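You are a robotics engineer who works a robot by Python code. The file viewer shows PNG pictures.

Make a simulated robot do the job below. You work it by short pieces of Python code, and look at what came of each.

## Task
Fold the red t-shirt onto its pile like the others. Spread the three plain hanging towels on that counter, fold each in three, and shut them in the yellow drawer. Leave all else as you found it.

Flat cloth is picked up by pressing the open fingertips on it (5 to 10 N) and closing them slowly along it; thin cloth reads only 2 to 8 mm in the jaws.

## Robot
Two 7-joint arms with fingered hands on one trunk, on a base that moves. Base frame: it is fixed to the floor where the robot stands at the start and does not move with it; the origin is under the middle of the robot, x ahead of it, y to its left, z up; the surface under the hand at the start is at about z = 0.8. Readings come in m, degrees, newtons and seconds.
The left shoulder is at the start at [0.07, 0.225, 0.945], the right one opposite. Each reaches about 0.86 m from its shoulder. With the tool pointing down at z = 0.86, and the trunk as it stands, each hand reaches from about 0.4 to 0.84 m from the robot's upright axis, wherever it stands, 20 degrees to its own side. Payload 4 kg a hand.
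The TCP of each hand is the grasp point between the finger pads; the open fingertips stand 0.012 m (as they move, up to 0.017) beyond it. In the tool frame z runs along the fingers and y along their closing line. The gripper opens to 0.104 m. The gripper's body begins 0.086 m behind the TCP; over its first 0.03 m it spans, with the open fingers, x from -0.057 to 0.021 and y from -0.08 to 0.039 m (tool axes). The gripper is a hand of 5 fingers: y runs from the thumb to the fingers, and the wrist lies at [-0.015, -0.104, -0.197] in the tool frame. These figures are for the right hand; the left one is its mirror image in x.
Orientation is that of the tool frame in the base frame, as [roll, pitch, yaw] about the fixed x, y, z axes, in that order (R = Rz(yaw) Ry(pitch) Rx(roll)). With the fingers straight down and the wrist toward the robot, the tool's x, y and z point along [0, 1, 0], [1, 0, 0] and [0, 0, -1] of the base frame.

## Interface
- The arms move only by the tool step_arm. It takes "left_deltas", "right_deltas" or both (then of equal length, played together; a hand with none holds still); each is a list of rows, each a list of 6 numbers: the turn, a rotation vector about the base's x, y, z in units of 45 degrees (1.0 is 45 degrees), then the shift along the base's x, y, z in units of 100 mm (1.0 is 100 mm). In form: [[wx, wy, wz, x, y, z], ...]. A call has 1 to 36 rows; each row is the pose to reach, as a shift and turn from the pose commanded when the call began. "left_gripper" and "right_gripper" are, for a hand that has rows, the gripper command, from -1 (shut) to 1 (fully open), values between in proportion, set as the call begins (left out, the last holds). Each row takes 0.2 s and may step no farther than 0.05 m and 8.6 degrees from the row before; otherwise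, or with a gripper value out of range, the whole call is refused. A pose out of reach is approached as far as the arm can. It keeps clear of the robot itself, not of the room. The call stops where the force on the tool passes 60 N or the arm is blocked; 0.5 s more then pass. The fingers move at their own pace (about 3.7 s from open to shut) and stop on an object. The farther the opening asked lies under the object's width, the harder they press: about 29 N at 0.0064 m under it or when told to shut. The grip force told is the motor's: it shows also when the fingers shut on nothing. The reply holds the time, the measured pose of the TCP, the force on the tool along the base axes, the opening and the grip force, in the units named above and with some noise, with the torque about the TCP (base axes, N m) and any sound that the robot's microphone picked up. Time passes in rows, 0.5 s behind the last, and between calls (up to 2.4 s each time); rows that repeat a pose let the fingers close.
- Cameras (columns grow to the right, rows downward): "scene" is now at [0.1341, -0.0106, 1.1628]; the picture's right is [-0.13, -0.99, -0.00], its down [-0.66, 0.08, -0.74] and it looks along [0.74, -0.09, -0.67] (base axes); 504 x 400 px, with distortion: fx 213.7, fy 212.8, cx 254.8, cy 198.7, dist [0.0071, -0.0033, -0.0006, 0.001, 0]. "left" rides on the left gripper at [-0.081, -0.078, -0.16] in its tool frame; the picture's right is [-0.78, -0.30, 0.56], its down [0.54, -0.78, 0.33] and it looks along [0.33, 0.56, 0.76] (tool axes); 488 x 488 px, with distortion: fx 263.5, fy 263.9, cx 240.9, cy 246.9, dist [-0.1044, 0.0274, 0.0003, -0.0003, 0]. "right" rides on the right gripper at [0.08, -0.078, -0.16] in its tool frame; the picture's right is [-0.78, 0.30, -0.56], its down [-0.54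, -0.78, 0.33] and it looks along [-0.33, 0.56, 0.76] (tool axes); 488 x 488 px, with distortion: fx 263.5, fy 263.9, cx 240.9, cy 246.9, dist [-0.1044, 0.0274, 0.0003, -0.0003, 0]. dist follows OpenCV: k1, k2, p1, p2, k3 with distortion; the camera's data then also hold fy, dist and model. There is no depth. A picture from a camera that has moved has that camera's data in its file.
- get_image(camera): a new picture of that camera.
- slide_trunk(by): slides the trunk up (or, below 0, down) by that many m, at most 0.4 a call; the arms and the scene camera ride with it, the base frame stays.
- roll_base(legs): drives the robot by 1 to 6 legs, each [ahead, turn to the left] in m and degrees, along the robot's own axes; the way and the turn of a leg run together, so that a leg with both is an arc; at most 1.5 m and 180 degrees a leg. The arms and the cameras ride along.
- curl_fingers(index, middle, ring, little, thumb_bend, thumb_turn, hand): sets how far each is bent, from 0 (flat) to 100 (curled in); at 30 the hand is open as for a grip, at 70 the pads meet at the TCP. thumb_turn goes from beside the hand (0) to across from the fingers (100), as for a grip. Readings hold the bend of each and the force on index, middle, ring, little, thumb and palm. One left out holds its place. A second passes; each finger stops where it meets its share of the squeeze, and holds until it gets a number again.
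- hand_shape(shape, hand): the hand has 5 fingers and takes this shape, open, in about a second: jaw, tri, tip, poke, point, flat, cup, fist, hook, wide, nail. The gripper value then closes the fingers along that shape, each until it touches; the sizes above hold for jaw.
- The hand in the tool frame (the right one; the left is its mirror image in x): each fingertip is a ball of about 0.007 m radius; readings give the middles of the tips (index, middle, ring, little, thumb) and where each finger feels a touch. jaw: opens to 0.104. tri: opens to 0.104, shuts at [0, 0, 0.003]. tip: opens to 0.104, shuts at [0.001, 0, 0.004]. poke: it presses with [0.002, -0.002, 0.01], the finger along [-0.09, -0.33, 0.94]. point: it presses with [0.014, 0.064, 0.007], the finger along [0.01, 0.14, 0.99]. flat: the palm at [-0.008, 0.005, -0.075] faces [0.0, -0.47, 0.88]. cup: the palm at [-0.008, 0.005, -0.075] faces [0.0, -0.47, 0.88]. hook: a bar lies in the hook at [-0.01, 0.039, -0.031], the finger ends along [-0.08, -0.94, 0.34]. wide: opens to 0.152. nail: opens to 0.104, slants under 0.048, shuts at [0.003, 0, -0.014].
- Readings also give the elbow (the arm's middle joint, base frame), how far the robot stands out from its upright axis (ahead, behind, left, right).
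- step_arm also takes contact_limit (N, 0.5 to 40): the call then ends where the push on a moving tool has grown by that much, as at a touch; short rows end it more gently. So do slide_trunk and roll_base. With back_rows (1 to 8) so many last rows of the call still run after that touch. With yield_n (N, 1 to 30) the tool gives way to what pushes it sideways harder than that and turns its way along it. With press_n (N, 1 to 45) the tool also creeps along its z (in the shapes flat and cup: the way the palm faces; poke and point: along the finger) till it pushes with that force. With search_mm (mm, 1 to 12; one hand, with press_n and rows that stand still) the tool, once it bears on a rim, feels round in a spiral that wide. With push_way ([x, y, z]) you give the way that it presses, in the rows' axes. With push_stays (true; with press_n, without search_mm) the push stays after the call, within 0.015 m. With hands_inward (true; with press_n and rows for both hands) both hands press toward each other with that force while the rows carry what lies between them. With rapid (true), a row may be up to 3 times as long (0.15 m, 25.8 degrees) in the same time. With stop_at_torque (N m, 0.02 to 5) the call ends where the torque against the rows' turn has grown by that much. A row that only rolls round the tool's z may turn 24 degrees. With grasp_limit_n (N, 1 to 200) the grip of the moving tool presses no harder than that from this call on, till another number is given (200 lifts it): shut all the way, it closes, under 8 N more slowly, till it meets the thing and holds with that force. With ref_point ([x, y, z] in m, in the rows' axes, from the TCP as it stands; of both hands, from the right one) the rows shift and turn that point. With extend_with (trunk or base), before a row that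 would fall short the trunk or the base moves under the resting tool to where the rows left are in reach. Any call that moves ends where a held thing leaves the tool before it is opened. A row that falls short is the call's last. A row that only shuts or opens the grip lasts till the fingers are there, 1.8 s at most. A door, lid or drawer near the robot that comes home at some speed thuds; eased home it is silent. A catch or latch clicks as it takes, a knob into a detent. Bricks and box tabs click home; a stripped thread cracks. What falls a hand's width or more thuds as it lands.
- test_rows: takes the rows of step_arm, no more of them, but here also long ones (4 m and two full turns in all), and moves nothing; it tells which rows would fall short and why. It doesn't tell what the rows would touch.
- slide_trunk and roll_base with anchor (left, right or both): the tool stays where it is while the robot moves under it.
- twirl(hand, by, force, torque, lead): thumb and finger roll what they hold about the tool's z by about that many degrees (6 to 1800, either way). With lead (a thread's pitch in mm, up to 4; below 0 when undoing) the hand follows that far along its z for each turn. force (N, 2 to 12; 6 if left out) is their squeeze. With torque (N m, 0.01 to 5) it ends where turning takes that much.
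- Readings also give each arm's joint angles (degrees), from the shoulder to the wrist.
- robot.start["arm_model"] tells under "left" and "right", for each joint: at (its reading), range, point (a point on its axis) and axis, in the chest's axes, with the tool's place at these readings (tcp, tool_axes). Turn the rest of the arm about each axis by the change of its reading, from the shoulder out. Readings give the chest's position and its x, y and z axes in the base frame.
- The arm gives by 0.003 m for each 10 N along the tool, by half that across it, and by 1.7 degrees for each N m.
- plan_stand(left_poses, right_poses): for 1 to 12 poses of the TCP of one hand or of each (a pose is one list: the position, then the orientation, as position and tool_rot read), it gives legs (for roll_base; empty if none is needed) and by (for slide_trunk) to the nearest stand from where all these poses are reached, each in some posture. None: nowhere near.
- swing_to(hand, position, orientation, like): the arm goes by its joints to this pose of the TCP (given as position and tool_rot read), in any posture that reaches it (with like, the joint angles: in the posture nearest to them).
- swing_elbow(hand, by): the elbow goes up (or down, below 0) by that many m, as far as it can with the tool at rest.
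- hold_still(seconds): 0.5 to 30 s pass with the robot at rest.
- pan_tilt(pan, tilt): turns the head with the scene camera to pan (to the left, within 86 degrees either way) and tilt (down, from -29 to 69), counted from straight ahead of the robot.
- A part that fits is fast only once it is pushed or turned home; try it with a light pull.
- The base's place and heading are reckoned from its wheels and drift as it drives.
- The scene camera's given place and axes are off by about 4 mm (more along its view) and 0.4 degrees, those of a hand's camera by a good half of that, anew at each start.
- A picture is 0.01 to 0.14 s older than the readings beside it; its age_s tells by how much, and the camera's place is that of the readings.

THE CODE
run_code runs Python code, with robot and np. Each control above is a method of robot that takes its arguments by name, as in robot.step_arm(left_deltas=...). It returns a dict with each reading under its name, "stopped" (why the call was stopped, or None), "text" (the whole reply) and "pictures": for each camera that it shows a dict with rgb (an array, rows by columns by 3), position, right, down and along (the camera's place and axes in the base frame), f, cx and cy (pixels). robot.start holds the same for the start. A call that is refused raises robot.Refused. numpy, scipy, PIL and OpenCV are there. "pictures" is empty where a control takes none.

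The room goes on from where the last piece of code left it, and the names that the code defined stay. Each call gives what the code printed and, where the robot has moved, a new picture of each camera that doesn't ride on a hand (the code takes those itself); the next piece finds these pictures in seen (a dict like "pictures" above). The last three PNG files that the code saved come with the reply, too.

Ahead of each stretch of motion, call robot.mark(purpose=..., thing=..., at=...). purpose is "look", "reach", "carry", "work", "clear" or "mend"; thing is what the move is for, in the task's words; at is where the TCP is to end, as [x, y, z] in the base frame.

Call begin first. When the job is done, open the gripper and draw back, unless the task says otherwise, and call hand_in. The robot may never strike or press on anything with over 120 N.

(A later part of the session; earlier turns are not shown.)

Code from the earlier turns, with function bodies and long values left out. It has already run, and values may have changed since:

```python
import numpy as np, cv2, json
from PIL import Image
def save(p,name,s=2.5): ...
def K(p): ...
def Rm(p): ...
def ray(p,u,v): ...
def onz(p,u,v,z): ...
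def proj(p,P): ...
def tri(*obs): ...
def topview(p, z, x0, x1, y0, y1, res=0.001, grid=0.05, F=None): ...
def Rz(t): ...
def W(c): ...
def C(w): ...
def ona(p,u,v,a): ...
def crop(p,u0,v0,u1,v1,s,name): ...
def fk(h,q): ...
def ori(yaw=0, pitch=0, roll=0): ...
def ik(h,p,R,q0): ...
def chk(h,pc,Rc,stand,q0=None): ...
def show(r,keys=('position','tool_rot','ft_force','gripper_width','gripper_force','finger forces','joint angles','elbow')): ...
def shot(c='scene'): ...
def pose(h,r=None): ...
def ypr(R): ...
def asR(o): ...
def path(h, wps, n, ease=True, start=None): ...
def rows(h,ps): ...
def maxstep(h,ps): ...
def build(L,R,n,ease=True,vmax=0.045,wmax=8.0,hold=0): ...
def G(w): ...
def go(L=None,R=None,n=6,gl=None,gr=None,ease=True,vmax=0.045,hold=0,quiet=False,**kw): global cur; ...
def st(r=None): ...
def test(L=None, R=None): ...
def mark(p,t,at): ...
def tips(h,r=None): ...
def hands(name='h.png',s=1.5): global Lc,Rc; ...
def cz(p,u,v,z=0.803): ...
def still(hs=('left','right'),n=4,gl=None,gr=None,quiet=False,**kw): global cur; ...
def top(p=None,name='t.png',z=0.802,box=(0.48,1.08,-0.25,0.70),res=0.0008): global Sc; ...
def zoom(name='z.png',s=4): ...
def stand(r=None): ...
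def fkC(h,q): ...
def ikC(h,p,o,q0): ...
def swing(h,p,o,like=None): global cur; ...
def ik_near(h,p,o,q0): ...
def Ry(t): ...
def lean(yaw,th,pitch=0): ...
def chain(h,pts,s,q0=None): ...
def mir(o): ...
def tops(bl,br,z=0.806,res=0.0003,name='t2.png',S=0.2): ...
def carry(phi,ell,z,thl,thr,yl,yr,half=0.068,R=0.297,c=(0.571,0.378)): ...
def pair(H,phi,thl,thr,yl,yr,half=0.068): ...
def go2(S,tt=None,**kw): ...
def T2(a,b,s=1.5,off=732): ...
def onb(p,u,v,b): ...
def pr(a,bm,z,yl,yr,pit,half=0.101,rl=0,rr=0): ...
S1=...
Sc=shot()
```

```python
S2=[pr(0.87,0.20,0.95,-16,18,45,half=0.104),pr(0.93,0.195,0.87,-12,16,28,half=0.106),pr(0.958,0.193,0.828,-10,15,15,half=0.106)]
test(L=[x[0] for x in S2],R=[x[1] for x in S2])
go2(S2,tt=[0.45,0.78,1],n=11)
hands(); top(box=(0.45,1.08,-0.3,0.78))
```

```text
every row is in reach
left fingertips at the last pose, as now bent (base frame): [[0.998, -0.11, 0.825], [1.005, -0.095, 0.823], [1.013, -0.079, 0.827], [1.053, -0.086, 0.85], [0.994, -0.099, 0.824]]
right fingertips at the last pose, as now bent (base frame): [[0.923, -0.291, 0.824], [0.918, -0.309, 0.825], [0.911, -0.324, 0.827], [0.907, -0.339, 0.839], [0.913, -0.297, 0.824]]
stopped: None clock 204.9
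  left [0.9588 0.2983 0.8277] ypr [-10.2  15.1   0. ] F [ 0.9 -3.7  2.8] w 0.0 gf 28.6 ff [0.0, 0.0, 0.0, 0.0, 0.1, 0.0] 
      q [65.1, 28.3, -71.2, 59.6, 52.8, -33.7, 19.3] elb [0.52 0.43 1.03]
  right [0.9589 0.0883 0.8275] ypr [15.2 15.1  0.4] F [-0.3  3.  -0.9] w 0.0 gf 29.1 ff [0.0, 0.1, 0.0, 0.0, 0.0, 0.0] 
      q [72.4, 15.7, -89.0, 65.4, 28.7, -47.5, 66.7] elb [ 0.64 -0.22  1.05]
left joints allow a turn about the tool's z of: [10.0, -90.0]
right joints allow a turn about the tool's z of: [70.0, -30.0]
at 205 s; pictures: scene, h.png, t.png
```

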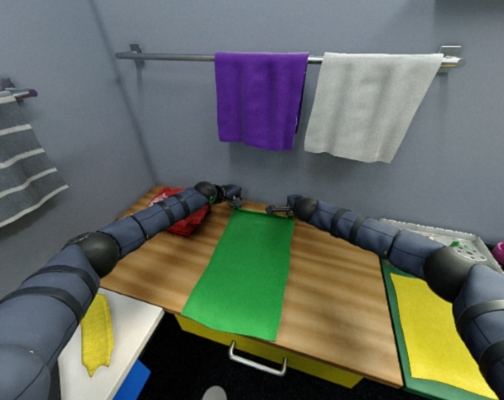

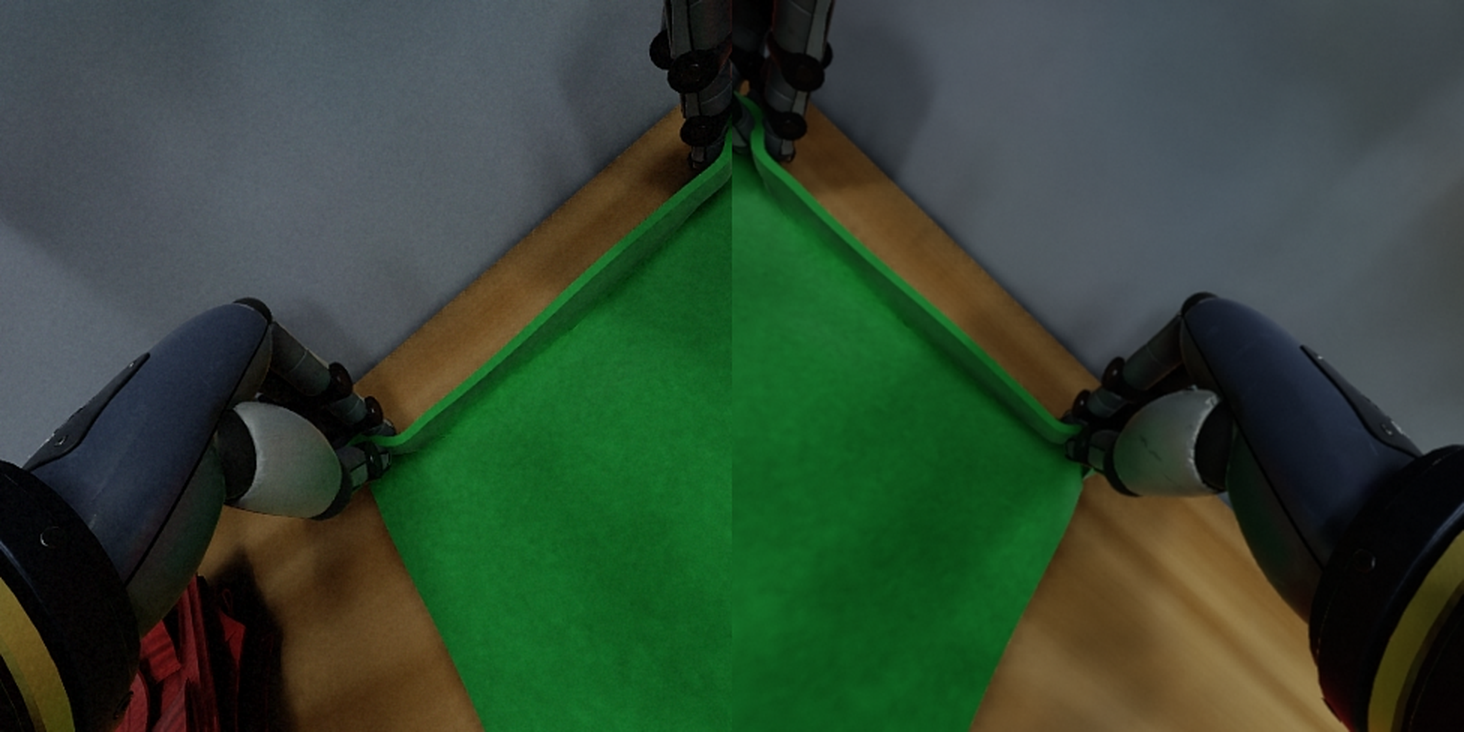

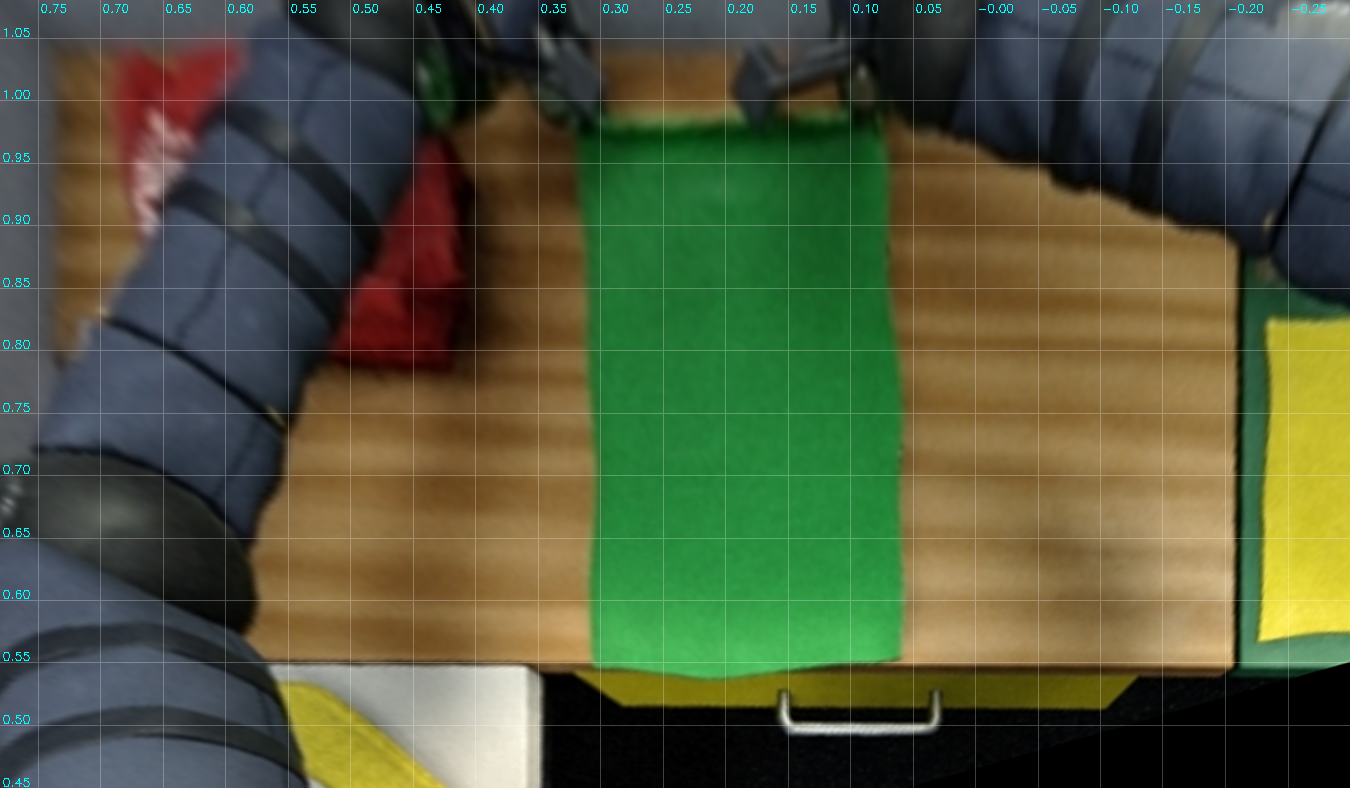

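```python
mark('clear','green towel',[0.965,0.298,0.85])
go(L=[(0.6,(0.966,0.298,0.836),None),(1,(0.965,0.297,0.85),(-10,10))],R=[(0.6,(0.966,0.088,0.836),None),(1,(0.965,0.089,0.85),(15,10))],n=7,gl=0.055,gr=0.055,ease=False)
hands(); top(box=(0.45,1.08,-0.3,0.78)); tops((0.94,0.24),(0.94,0.14),z=0.805,S=0.2)
```

```text
stopped: None clock 206.8
  left [0.9646 0.2972 0.8498] ypr [-10.1   9.9   0.1] F [ 2.2 -0.8  2.2] w 0.0545 gf 0.1 ff [0.0, 0.0, 0.0, 0.1, 0.0, 0.0] 
      q [69.6, 25.5, -71.2, 55.1, 59.3, -41.1, 13.8] elb [0.53 0.42 1.05]
  right [0.964  0.0877 0.8503] ypr [15.1 10.  -0.5] F [ 0.2  0.7 -1.5] w 0.0541 gf 0.1 ff [0.0, 0.1, 0.0, 0.0, 0.0, 0.0] 
      q [76.0, 13.8, -87.8, 61.5, 39.8, -50.8, 57.3] elb [ 0.65 -0.21  1.07]
left joints allow a turn about the tool's z of: [40.0, -80.0]
right joints allow a turn about the tool's z of: [60.0, -30.0]
at 207 s; pictures: scene, h.png, t.png, t2.png
```

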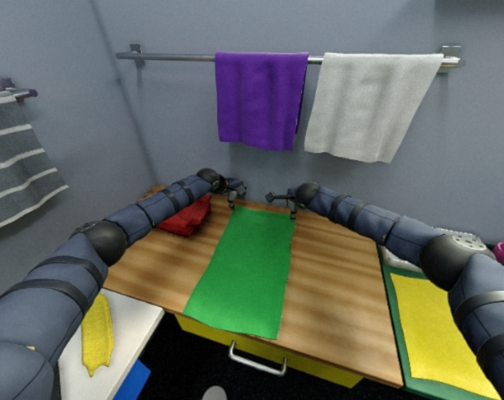

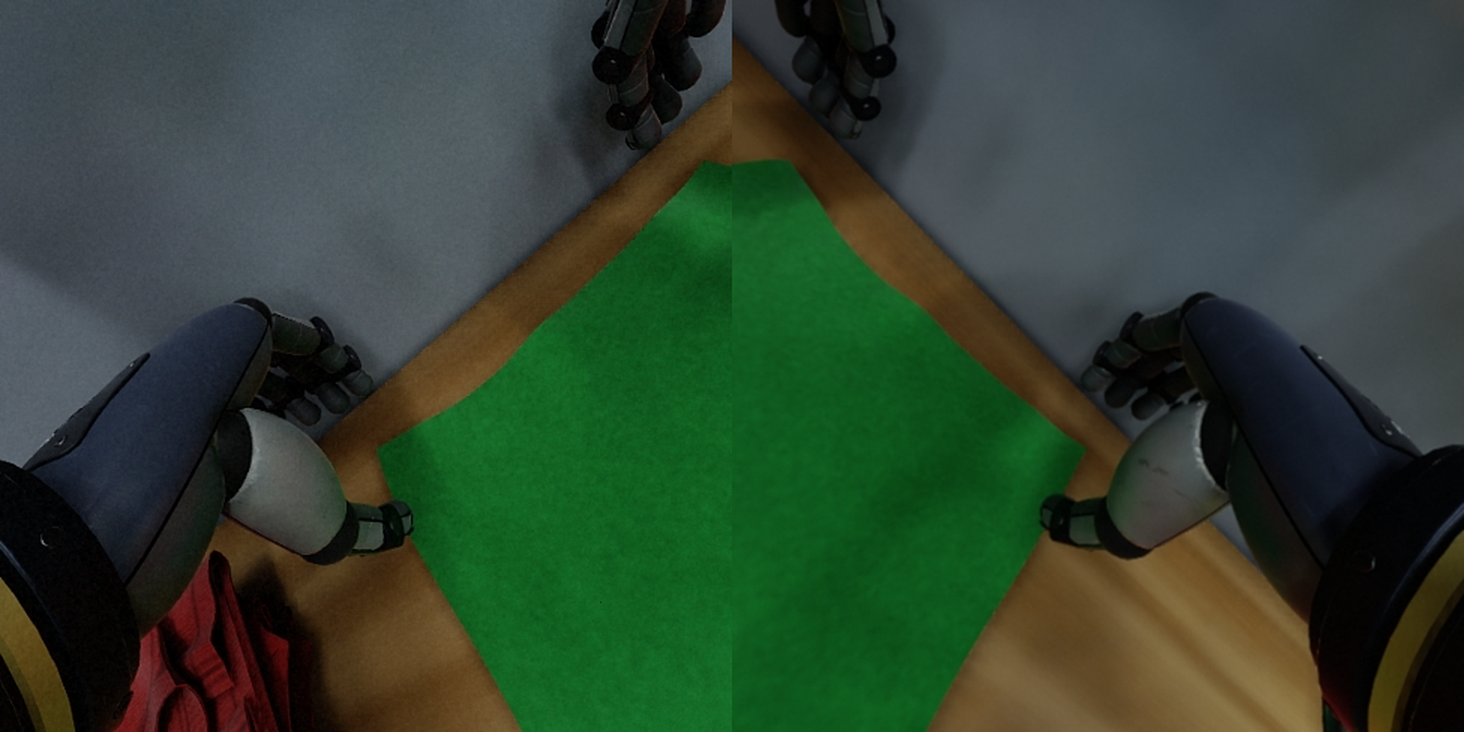

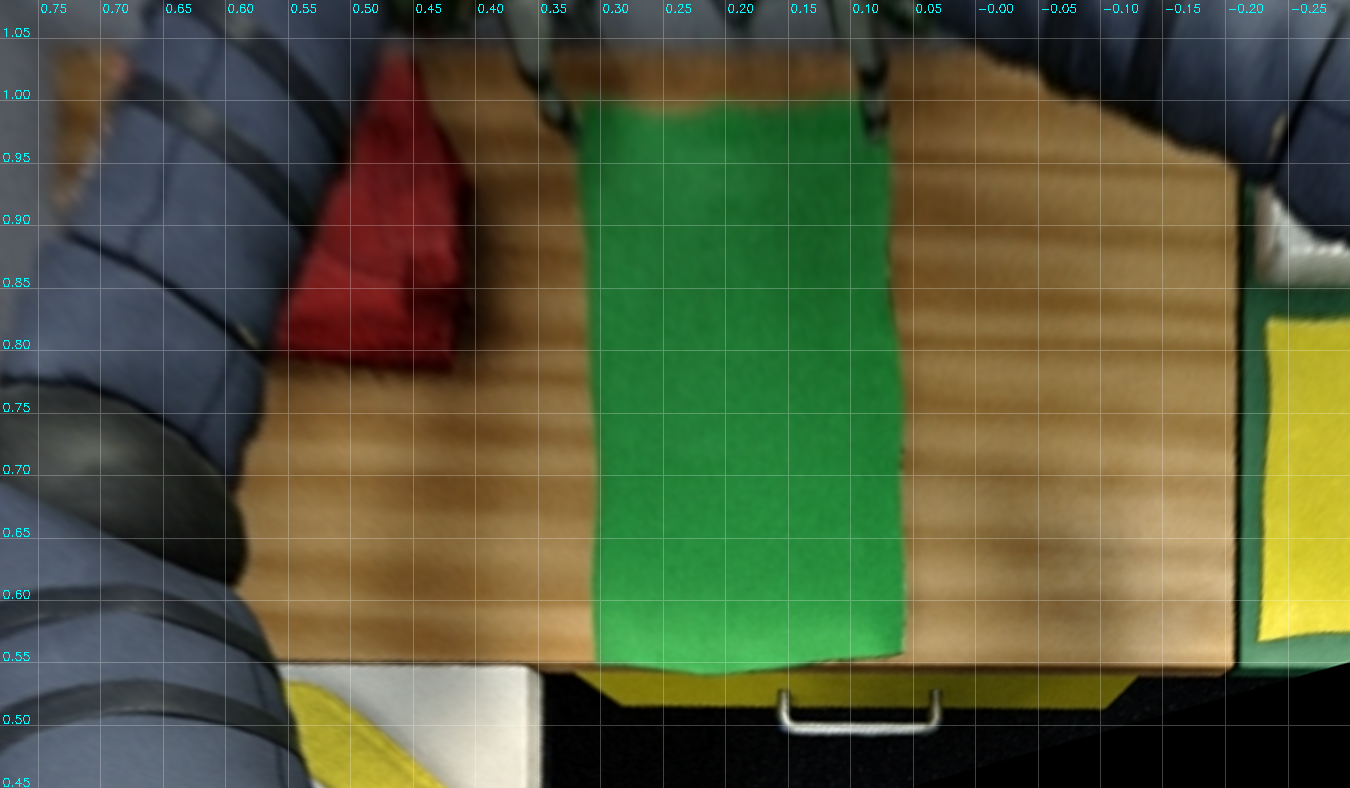

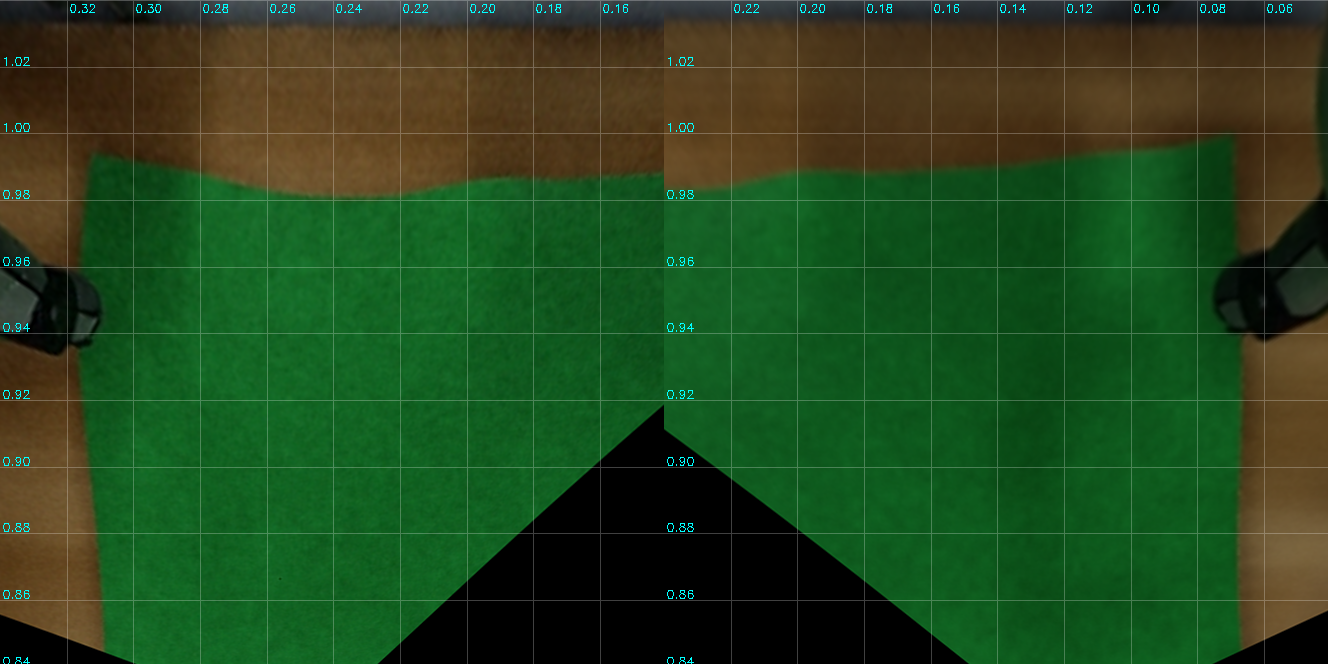

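```python
cur=robot.hold_still(seconds=1.0)
mark('reach','green towel',[0.972,0.296,0.813])
go(L=[(0.7,(0.972,0.296,0.825),(-6,0)),(1,(0.972,0.296,0.8128),(-6,0))],R=[(0.7,(0.974,0.088,0.825),(10,0)),(1,(0.974,0.088,0.8128),(10,0))],n=6,gl=0.032,gr=0.032)
still(n=7,gl=0,gr=0,press_n=6)
hands(); zoom()
```

```text
stopped: None clock 209.4
  left [0.9719 0.2959 0.8147] ypr [-5.8 -0.  -0.1] F [1.1 1.5 5.7] w 0.0297 gf 0.0 ff [0.1, 0.1, 0.1, 0.0, 0.0, 0.1] 
      q [71.9, 13.8, -70.7, 33.7, 64.5, -46.6, 6.1] elb [0.56 0.36 1.06]
  right [0.9739 0.0877 0.8142] ypr [ 9.6 -0.1  0. ] F [1.7 0.7 1.6] w 0.0327 gf 0.0 ff [0.0, 0.1, 0.1, 0.1, 0.1, 0.0] 
      q [74.8, 3.3, -85.0, 39.7, 51.3, -52.4, 45.8] elb [ 0.64 -0.15  1.06]
left joints allow a turn about the tool's z of: [10.0, -50.0]
right joints allow a turn about the tool's z of: [30.0, -40.0]
stopped: None clock 212.7
  left [0.9715 0.2959 0.8156] ypr [-5.8 -0.   0. ] F [ 0.5 -0.6  6.1] w 0.0 gf 28.9 ff [0.0, 0.0, 0.1, 0.0, 0.0, 0.0] 
      q [72.0, 13.7, -70.6, 33.5, 64.5, -46.6, 6.0] elb [0.56 0.36 1.06]
  right [0.9739 0.0883 0.8145] ypr [9.6 0.1 0. ] F [0.5 0.4 5.4] w 0.0 gf 29.3 ff [0.0, 0.0, 0.0, 0.1, 0.0, 0.0] 
      q [74.8, 3.1, -84.9, 39.3, 51.2, -52.2, 45.7] elb [ 0.64 -0.14  1.06]
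left joints allow a turn about the tool's z of: [10.0, -50.0]
right joints allow a turn about the tool's z of: [30.0, -30.0]
at 213 s; pictures: scene, h.png, z.png
```

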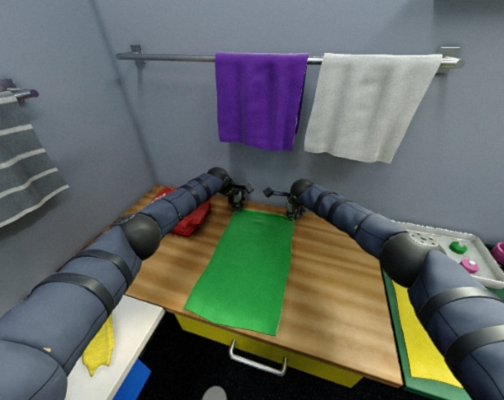

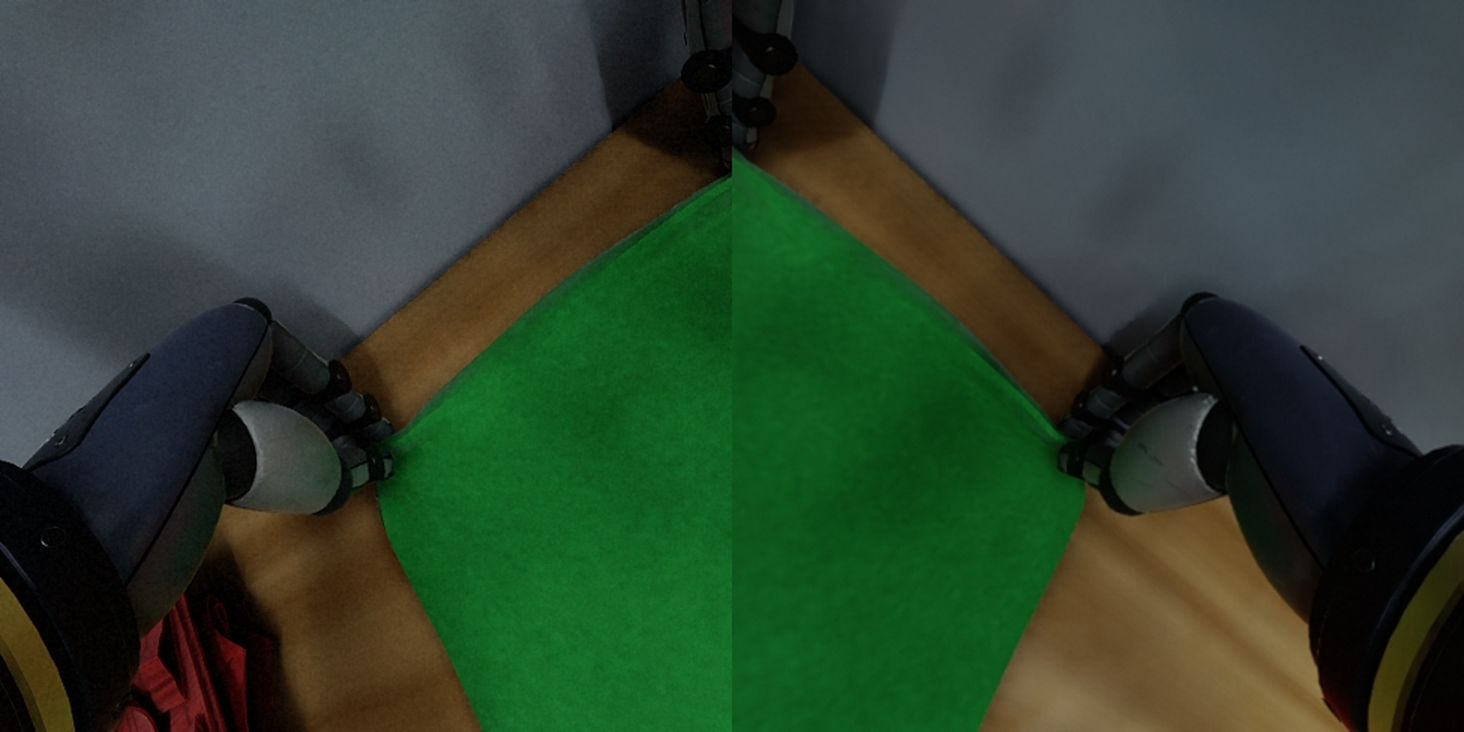

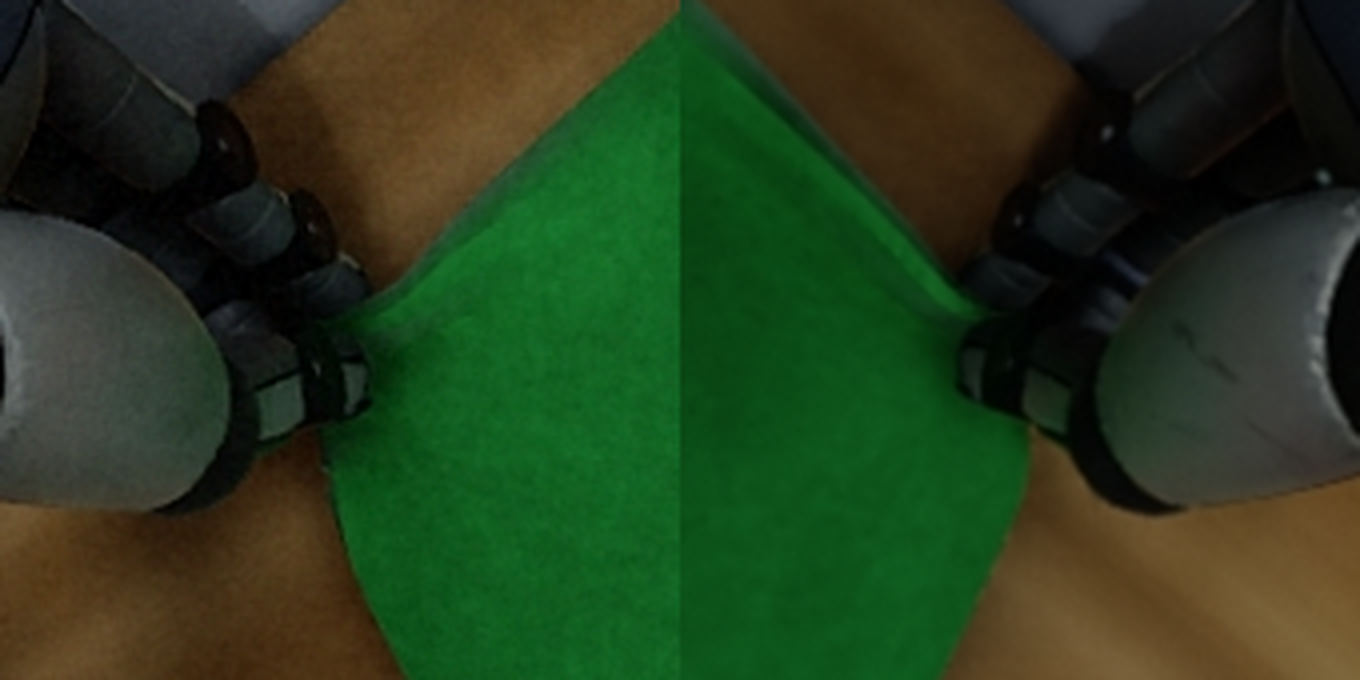

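```python
def pq(al,ar,bl,br,z,yl,yr,pit): return ((np.array([al,bl,z]),ori(yl,pit)),(np.array([ar,br,z]),ori(yr,pit)))
F=[pq(0.94,0.942,0.295,0.087,0.865,-8,11,8),pq(0.872,0.875,0.292,0.083,0.905,-10,12,25),pq(0.81,0.814,0.289,0.08,0.875,-12,13,43),pq(0.767,0.772,0.287,0.078,0.838,-12,13,55)]
test(L=[x[0] for x in F],R=[x[1] for x in F])
mark('work','green towel',F[-1][0][0])
go2(F,tt=[0.22,0.5,0.76,1],n=13)
hands(); top(box=(0.45,1.08,-0.3,0.78))
```

```text
every row is in reach
left fingertips at the last pose, as now bent (base frame): [[0.82, -0.047, 0.837], [0.828, -0.03, 0.833], [0.835, -0.016, 0.835], [0.835, 0.003, 0.844], [0.818, -0.037, 0.827]]
right fingertips at the last pose, as now bent (base frame): [[0.747, -0.226, 0.833], [0.744, -0.244, 0.832], [0.737, -0.259, 0.833], [0.725, -0.273, 0.842], [0.738, -0.231, 0.824]]
stopped: None clock 216.5
  left [0.7668 0.2871 0.8351] ypr [-12.   54.8  -0.1] F [ 1.3 -0.7  4.1] w 0.0 gf 28.8 ff [0.0, 0.0, 0.1, 0.0, 0.0, 0.0] 
      q [-1.8, 31.3, -17.8, 106.1, -39.7, -3.7, 68.8] elb [0.25 0.42 0.86]
  right [0.7721 0.0781 0.8343] ypr [13.1 54.7  0.1] F [ 0.5  1.  -1.9] w 0.0 gf 29.0 ff [0.0, 0.0, 0.0, 0.0, 0.0, 0.0] 
      q [54.4, 25.1, -104.5, 104.9, -43.6, -86.0, 107.2] elb [ 0.59 -0.28  0.97]
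left joints allow a turn about the tool's z of: [270.0, -80.0]
right joints allow a turn about the tool's z of: [130.0, -120.0]
the left forearm leant on something, up to 27 N
at 217 s; pictures: scene, h.png, t.png
```

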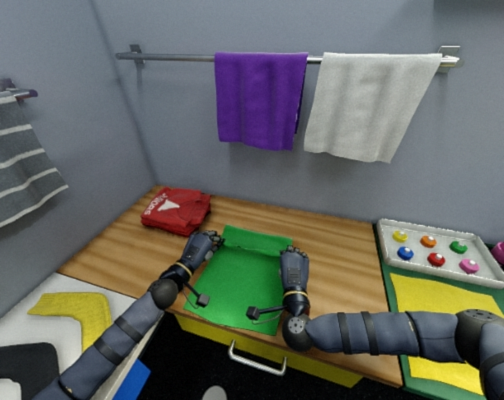

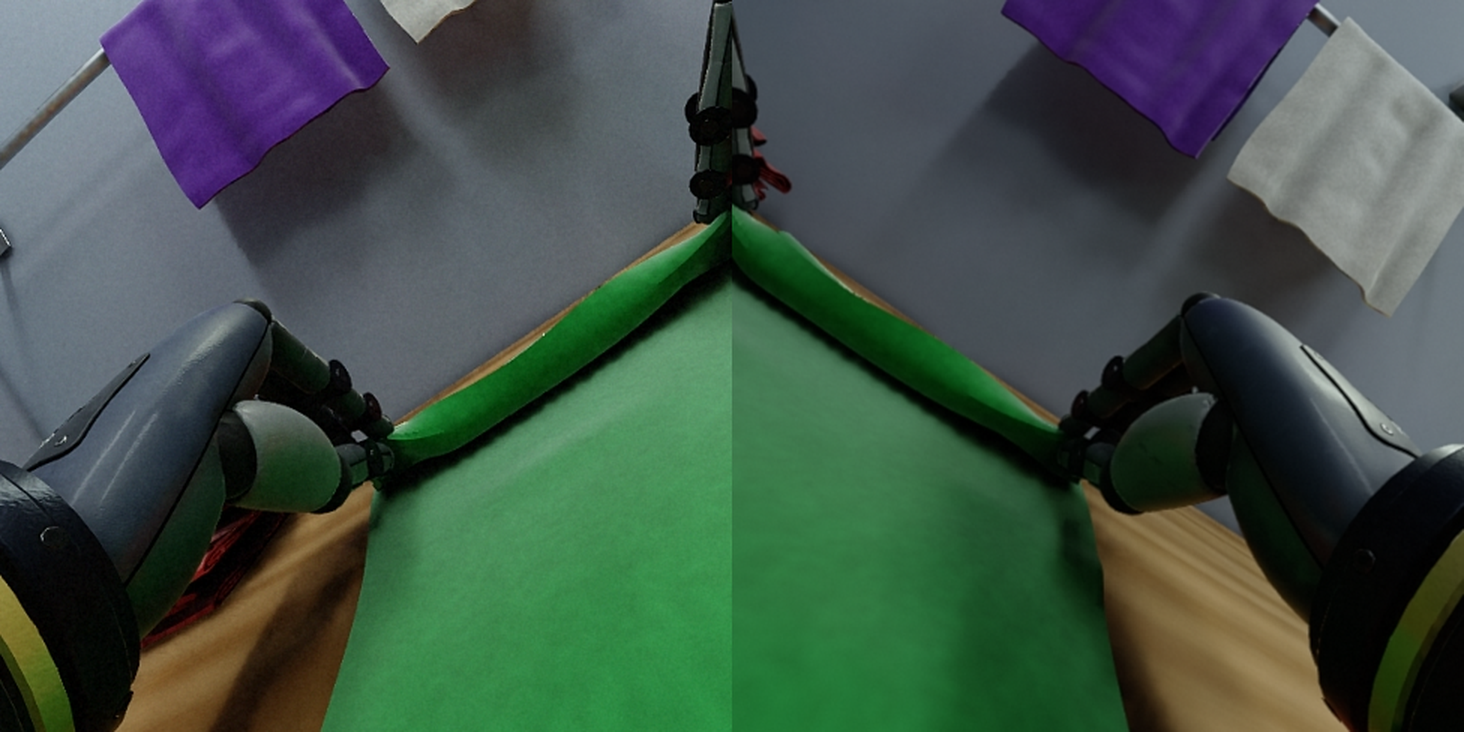

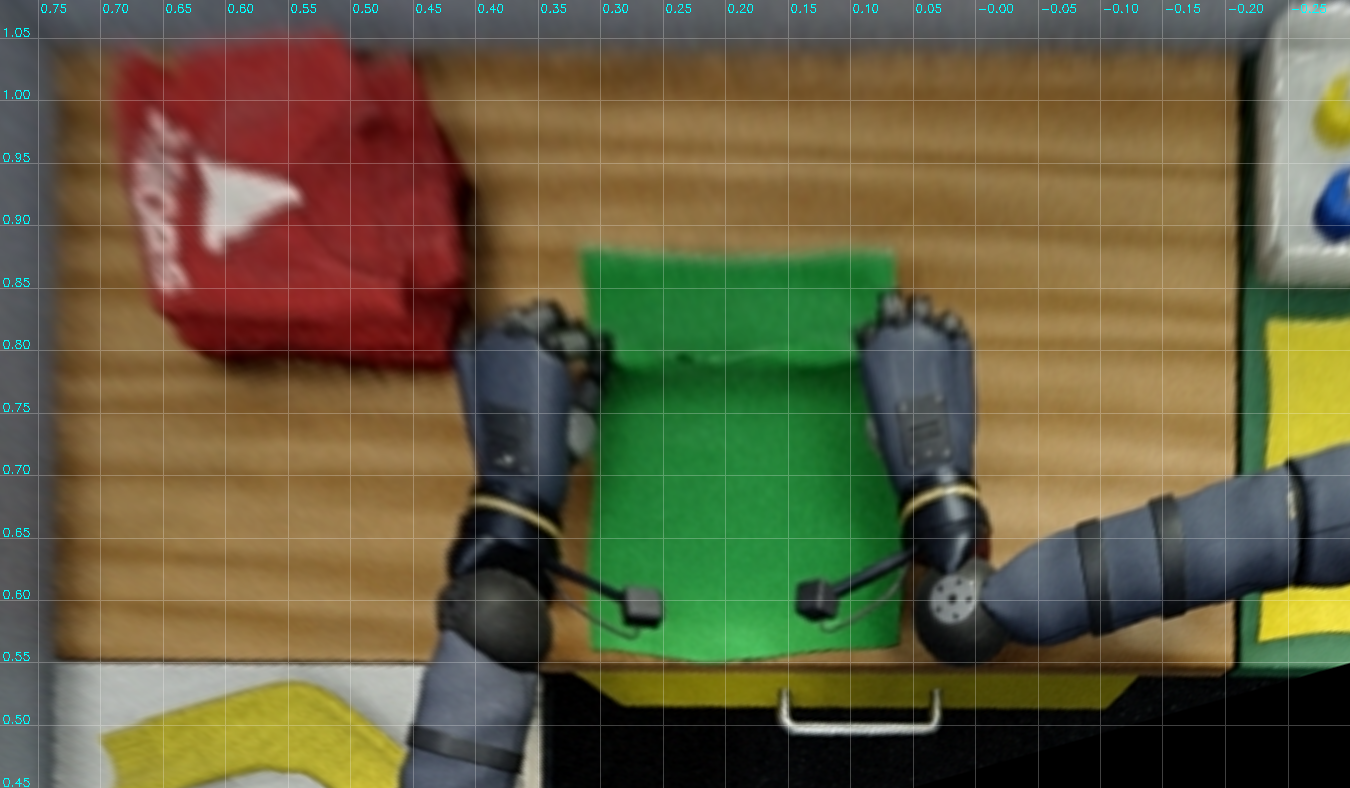

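```python
st()
top(name='top.png')
```

```text
stopped: None clock 216.5
  left [0.7668 0.2871 0.8351] ypr [-12.   54.8  -0.1] F [ 1.3 -0.7  4.1] w 0.0 gf 28.8 ff [0.0, 0.0, 0.1, 0.0, 0.0, 0.0] 
      q [-1.8, 31.3, -17.8, 106.1, -39.7, -3.7, 68.8] elb [0.25 0.42 0.86]
  right [0.7721 0.0781 0.8343] ypr [13.1 54.7  0.1] F [ 0.5  1.  -1.9] w 0.0 gf 29.0 ff [0.0, 0.0, 0.0, 0.0, 0.0, 0.0] 
      q [54.4, 25.1, -104.5, 104.9, -43.6, -86.0, 107.2] elb [ 0.59 -0.28  0.97]
left joints allow a turn about the tool's z of: [270.0, -80.0]
right joints allow a turn about the tool's z of: [130.0, -120.0]
the left forearm leant on something, up to 27 N
at 217 s; pictures: top.png
```

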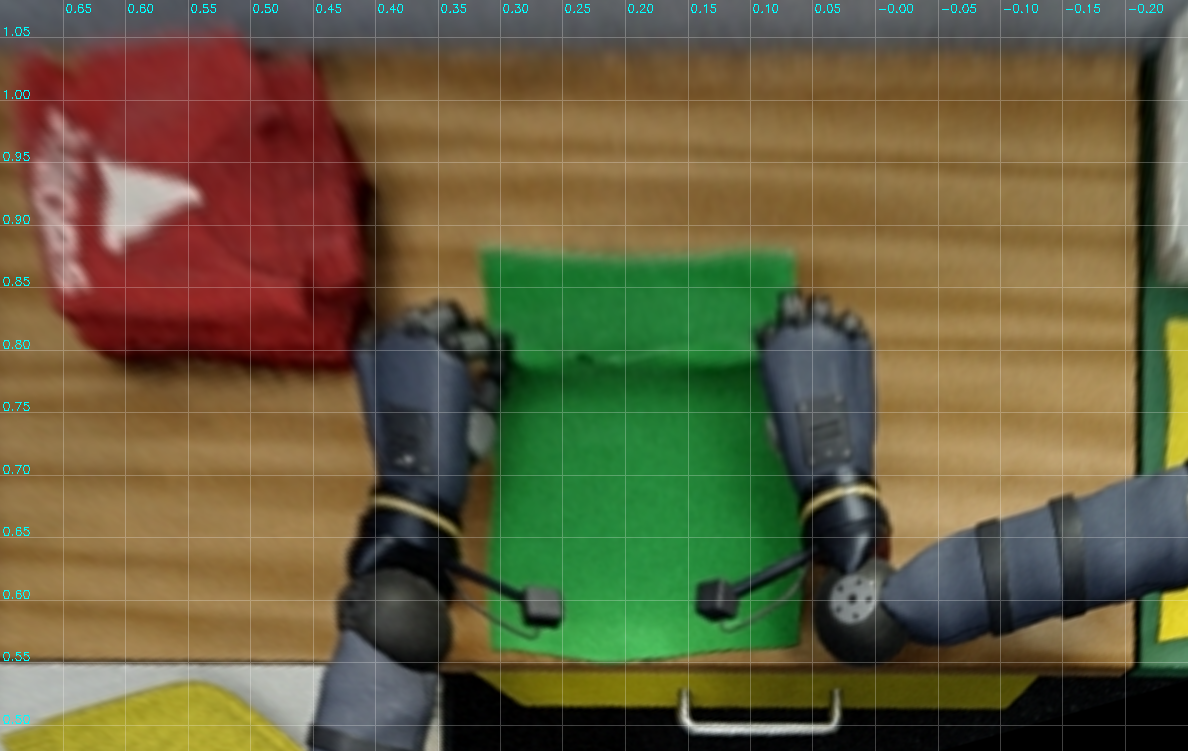

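```python
mark('mend','green towel',pose('left')[0])
cur=robot.swing_elbow(hand='left',by=0.12); st()
hands()
save(shot()['rgb'],'s.png',2)
```

```text
stopped: None clock 218.6
  left [0.7678 0.288  0.8356] ypr [-12.   54.9  -0.2] F [ 2.8 -1.7  1.2] w 0.0 gf 29.2 ff [0.0, 0.0, 0.0, 0.1, 0.0, 0.1] 
      q [29.7, 56.3, -68.6, 106.1, -71.9, -37.2, 127.5] elb [0.33 0.53 0.98]
  right [0.7727 0.079  0.834 ] ypr [13.  54.6  0. ] F [ 0.7  1.2 -1.8] w 0.0 gf 28.7 ff [0.0, 0.0, 0.0, 0.0, 0.1, 0.0] 
      q [54.3, 25.1, -104.5, 104.9, -43.7, -86.0, 107.2] elb [ 0.59 -0.28  0.97]
the left forearm leant on something, up to 19 N
at 219 s; pictures: scene, h.png, s.png
```

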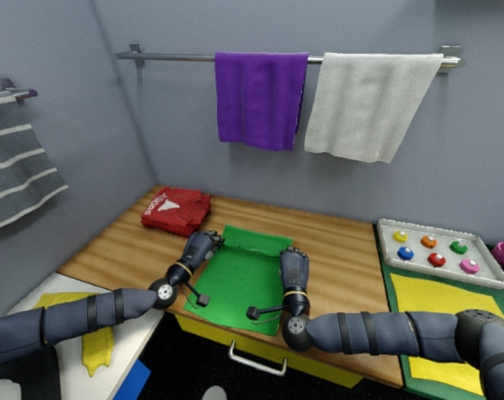

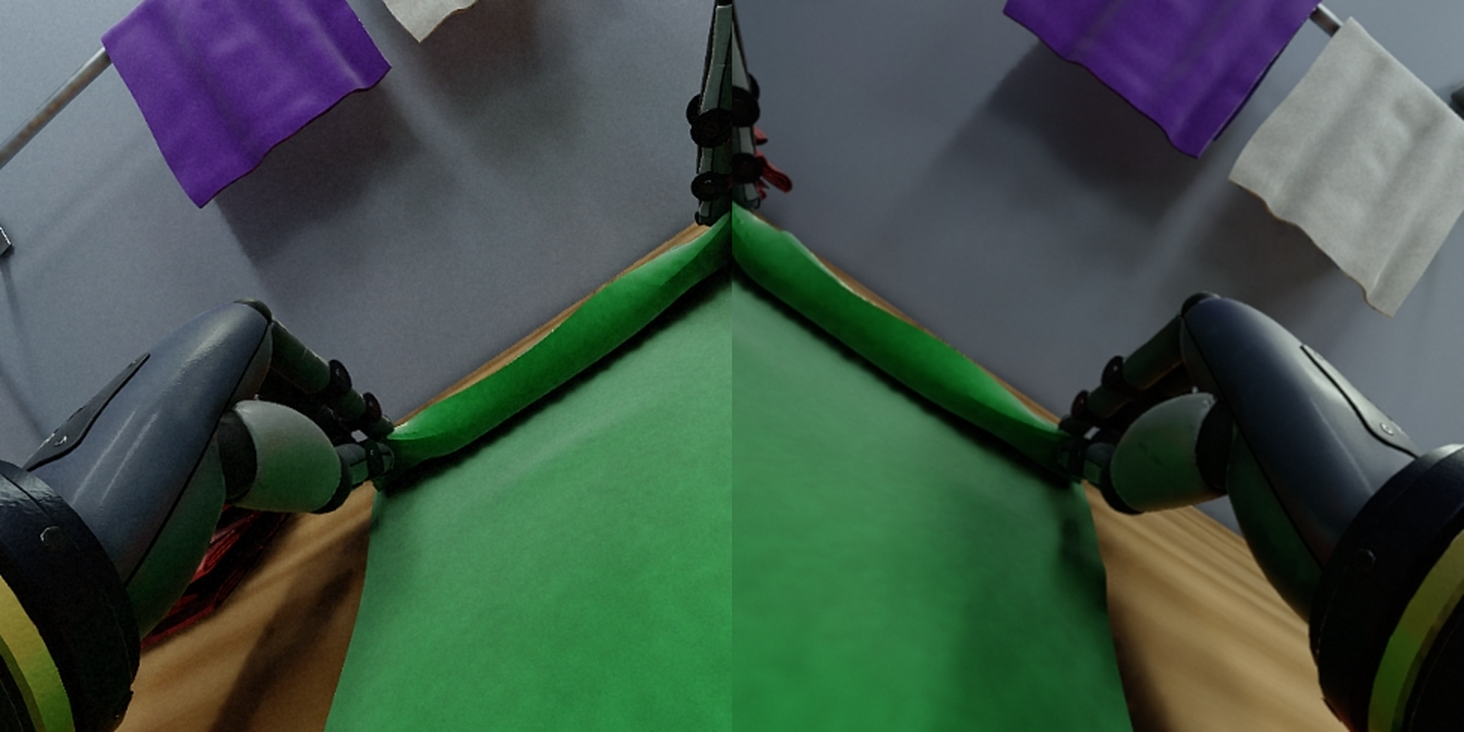

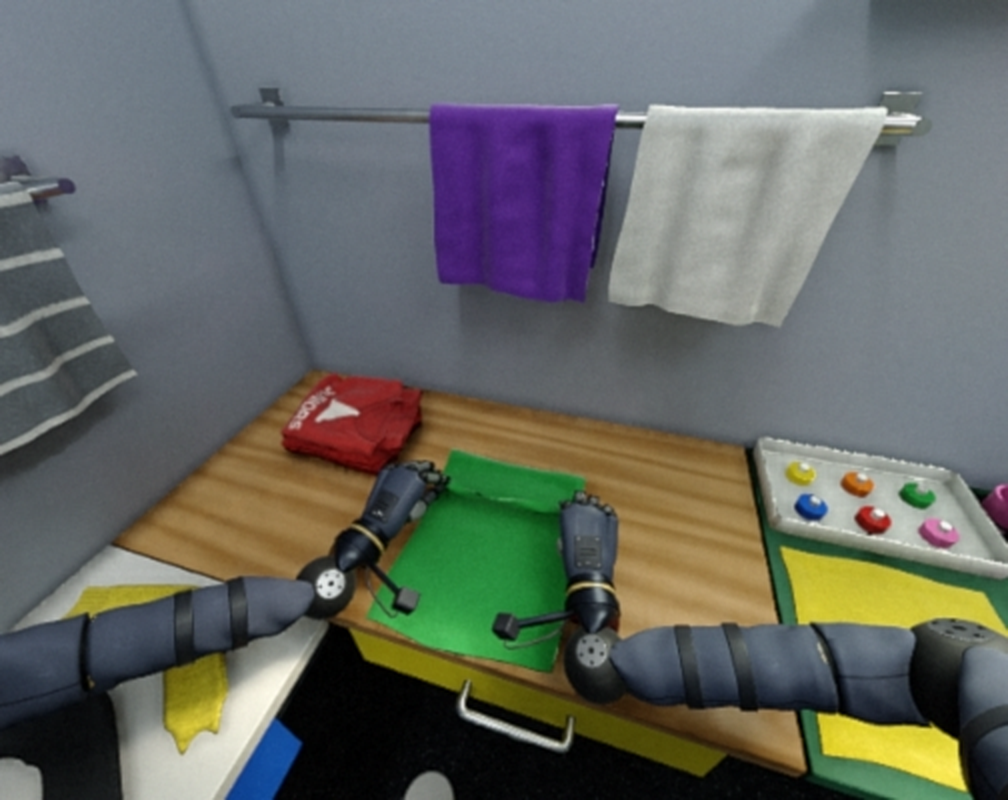

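```python
a=Image.fromarray(Lc['rgb'][120:360,220:488]).resize((268*4,240*4),Image.BICUBIC); a.save('a.png')
b=Image.fromarray(Rc['rgb'][120:360,0:268]).resize((268*4,240*4),Image.BICUBIC); b.save('b.png')
top(name='top.png',box=(0.65,0.95,0.0,0.38),res=0.0004)
```

```text
at 219 s; pictures: a.png, b.png, top.png
```

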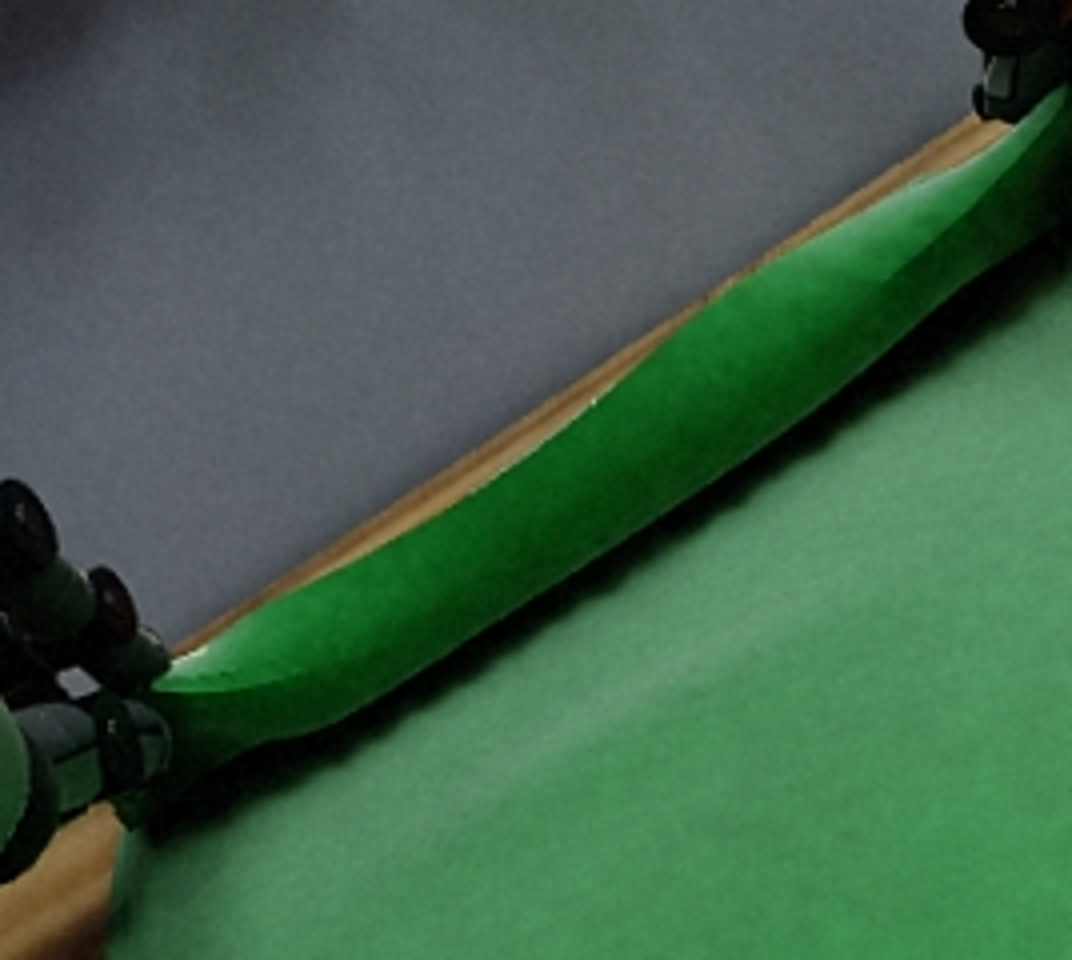

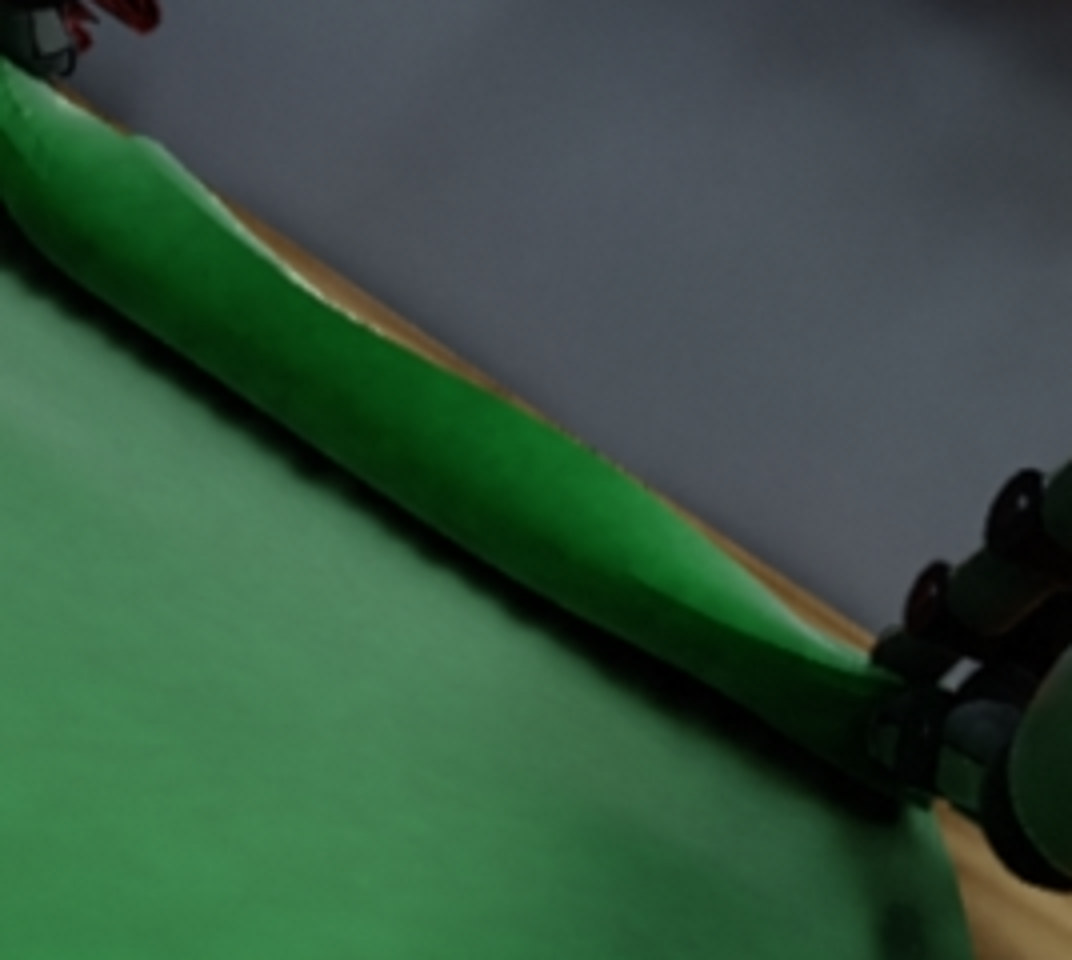

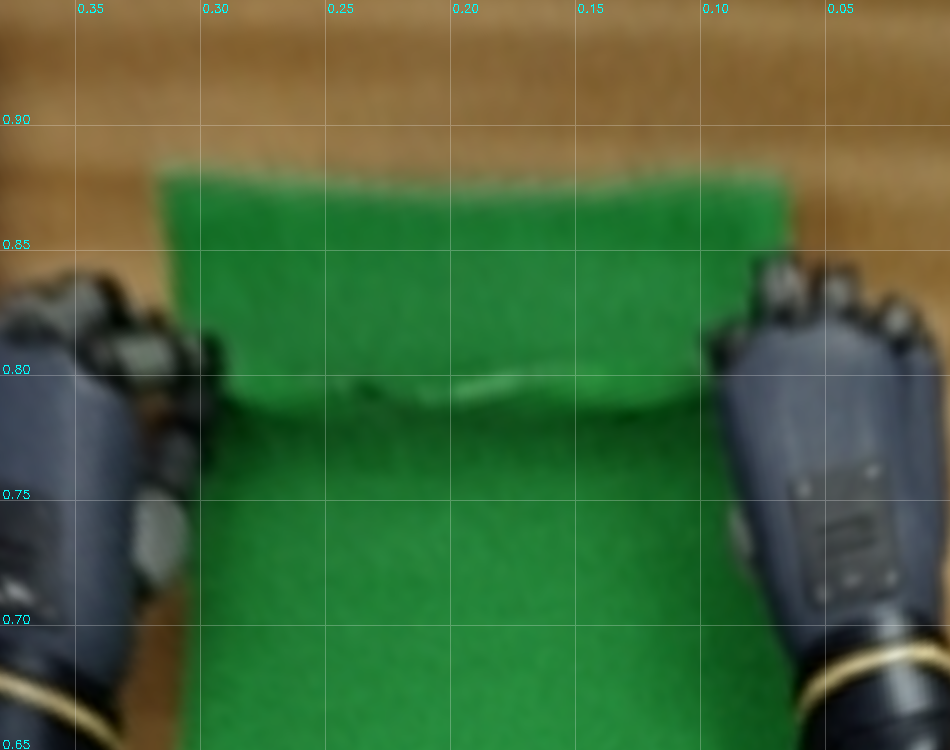

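```python
mark('work','green towel',(0.748,0.287,0.834))
go2([pq(0.748,0.751,0.288,0.079,0.835,-12,13,55)],n=3,quiet=True)
mark('clear','green towel',(0.75,0.287,0.89))
go2([pq(0.735,0.738,0.289,0.078,0.843,-12,13,53),pq(0.722,0.725,0.290,0.077,0.862,-12,13,45),pq(0.755,0.758,0.290,0.08,0.895,-10,12,25)],n=8,gl=0.03,gr=0.03)
hands(); top(name='top.png',box=(0.5,1.0,-0.05,0.45),res=0.0005)
```

```text
stopped: None clock 222.7
  left [0.7542 0.2905 0.8949] ypr [-10.2  24.9   0.3] F [ 1.4 -0.8  1.9] w 0.0307 gf 0.0 ff [0.0, 0.0, 0.1, 0.0, 0.1, 0.1] 
      q [62.1, 63.5, -80.8, 121.4, 15.4, -43.3, 68.4] elb [0.37 0.56 1.08]
  right [0.7573 0.0802 0.8963] ypr [12.3 25.2 -0.2] F [ 1.3  1.2 -1.7] w 0.0294 gf 0.1 ff [0.0, 0.1, 0.0, 0.0, 0.1, 0.0] 
      q [64.3, 26.6, -86.6, 119.1, 3.9, -88.9, 85.0] elb [ 0.62 -0.28  1.02]
left joints allow a turn about the tool's z of: [30.0, -120.0]
right joints allow a turn about the tool's z of: [60.0, -80.0]
at 223 s; pictures: scene, h.png, top.png
```

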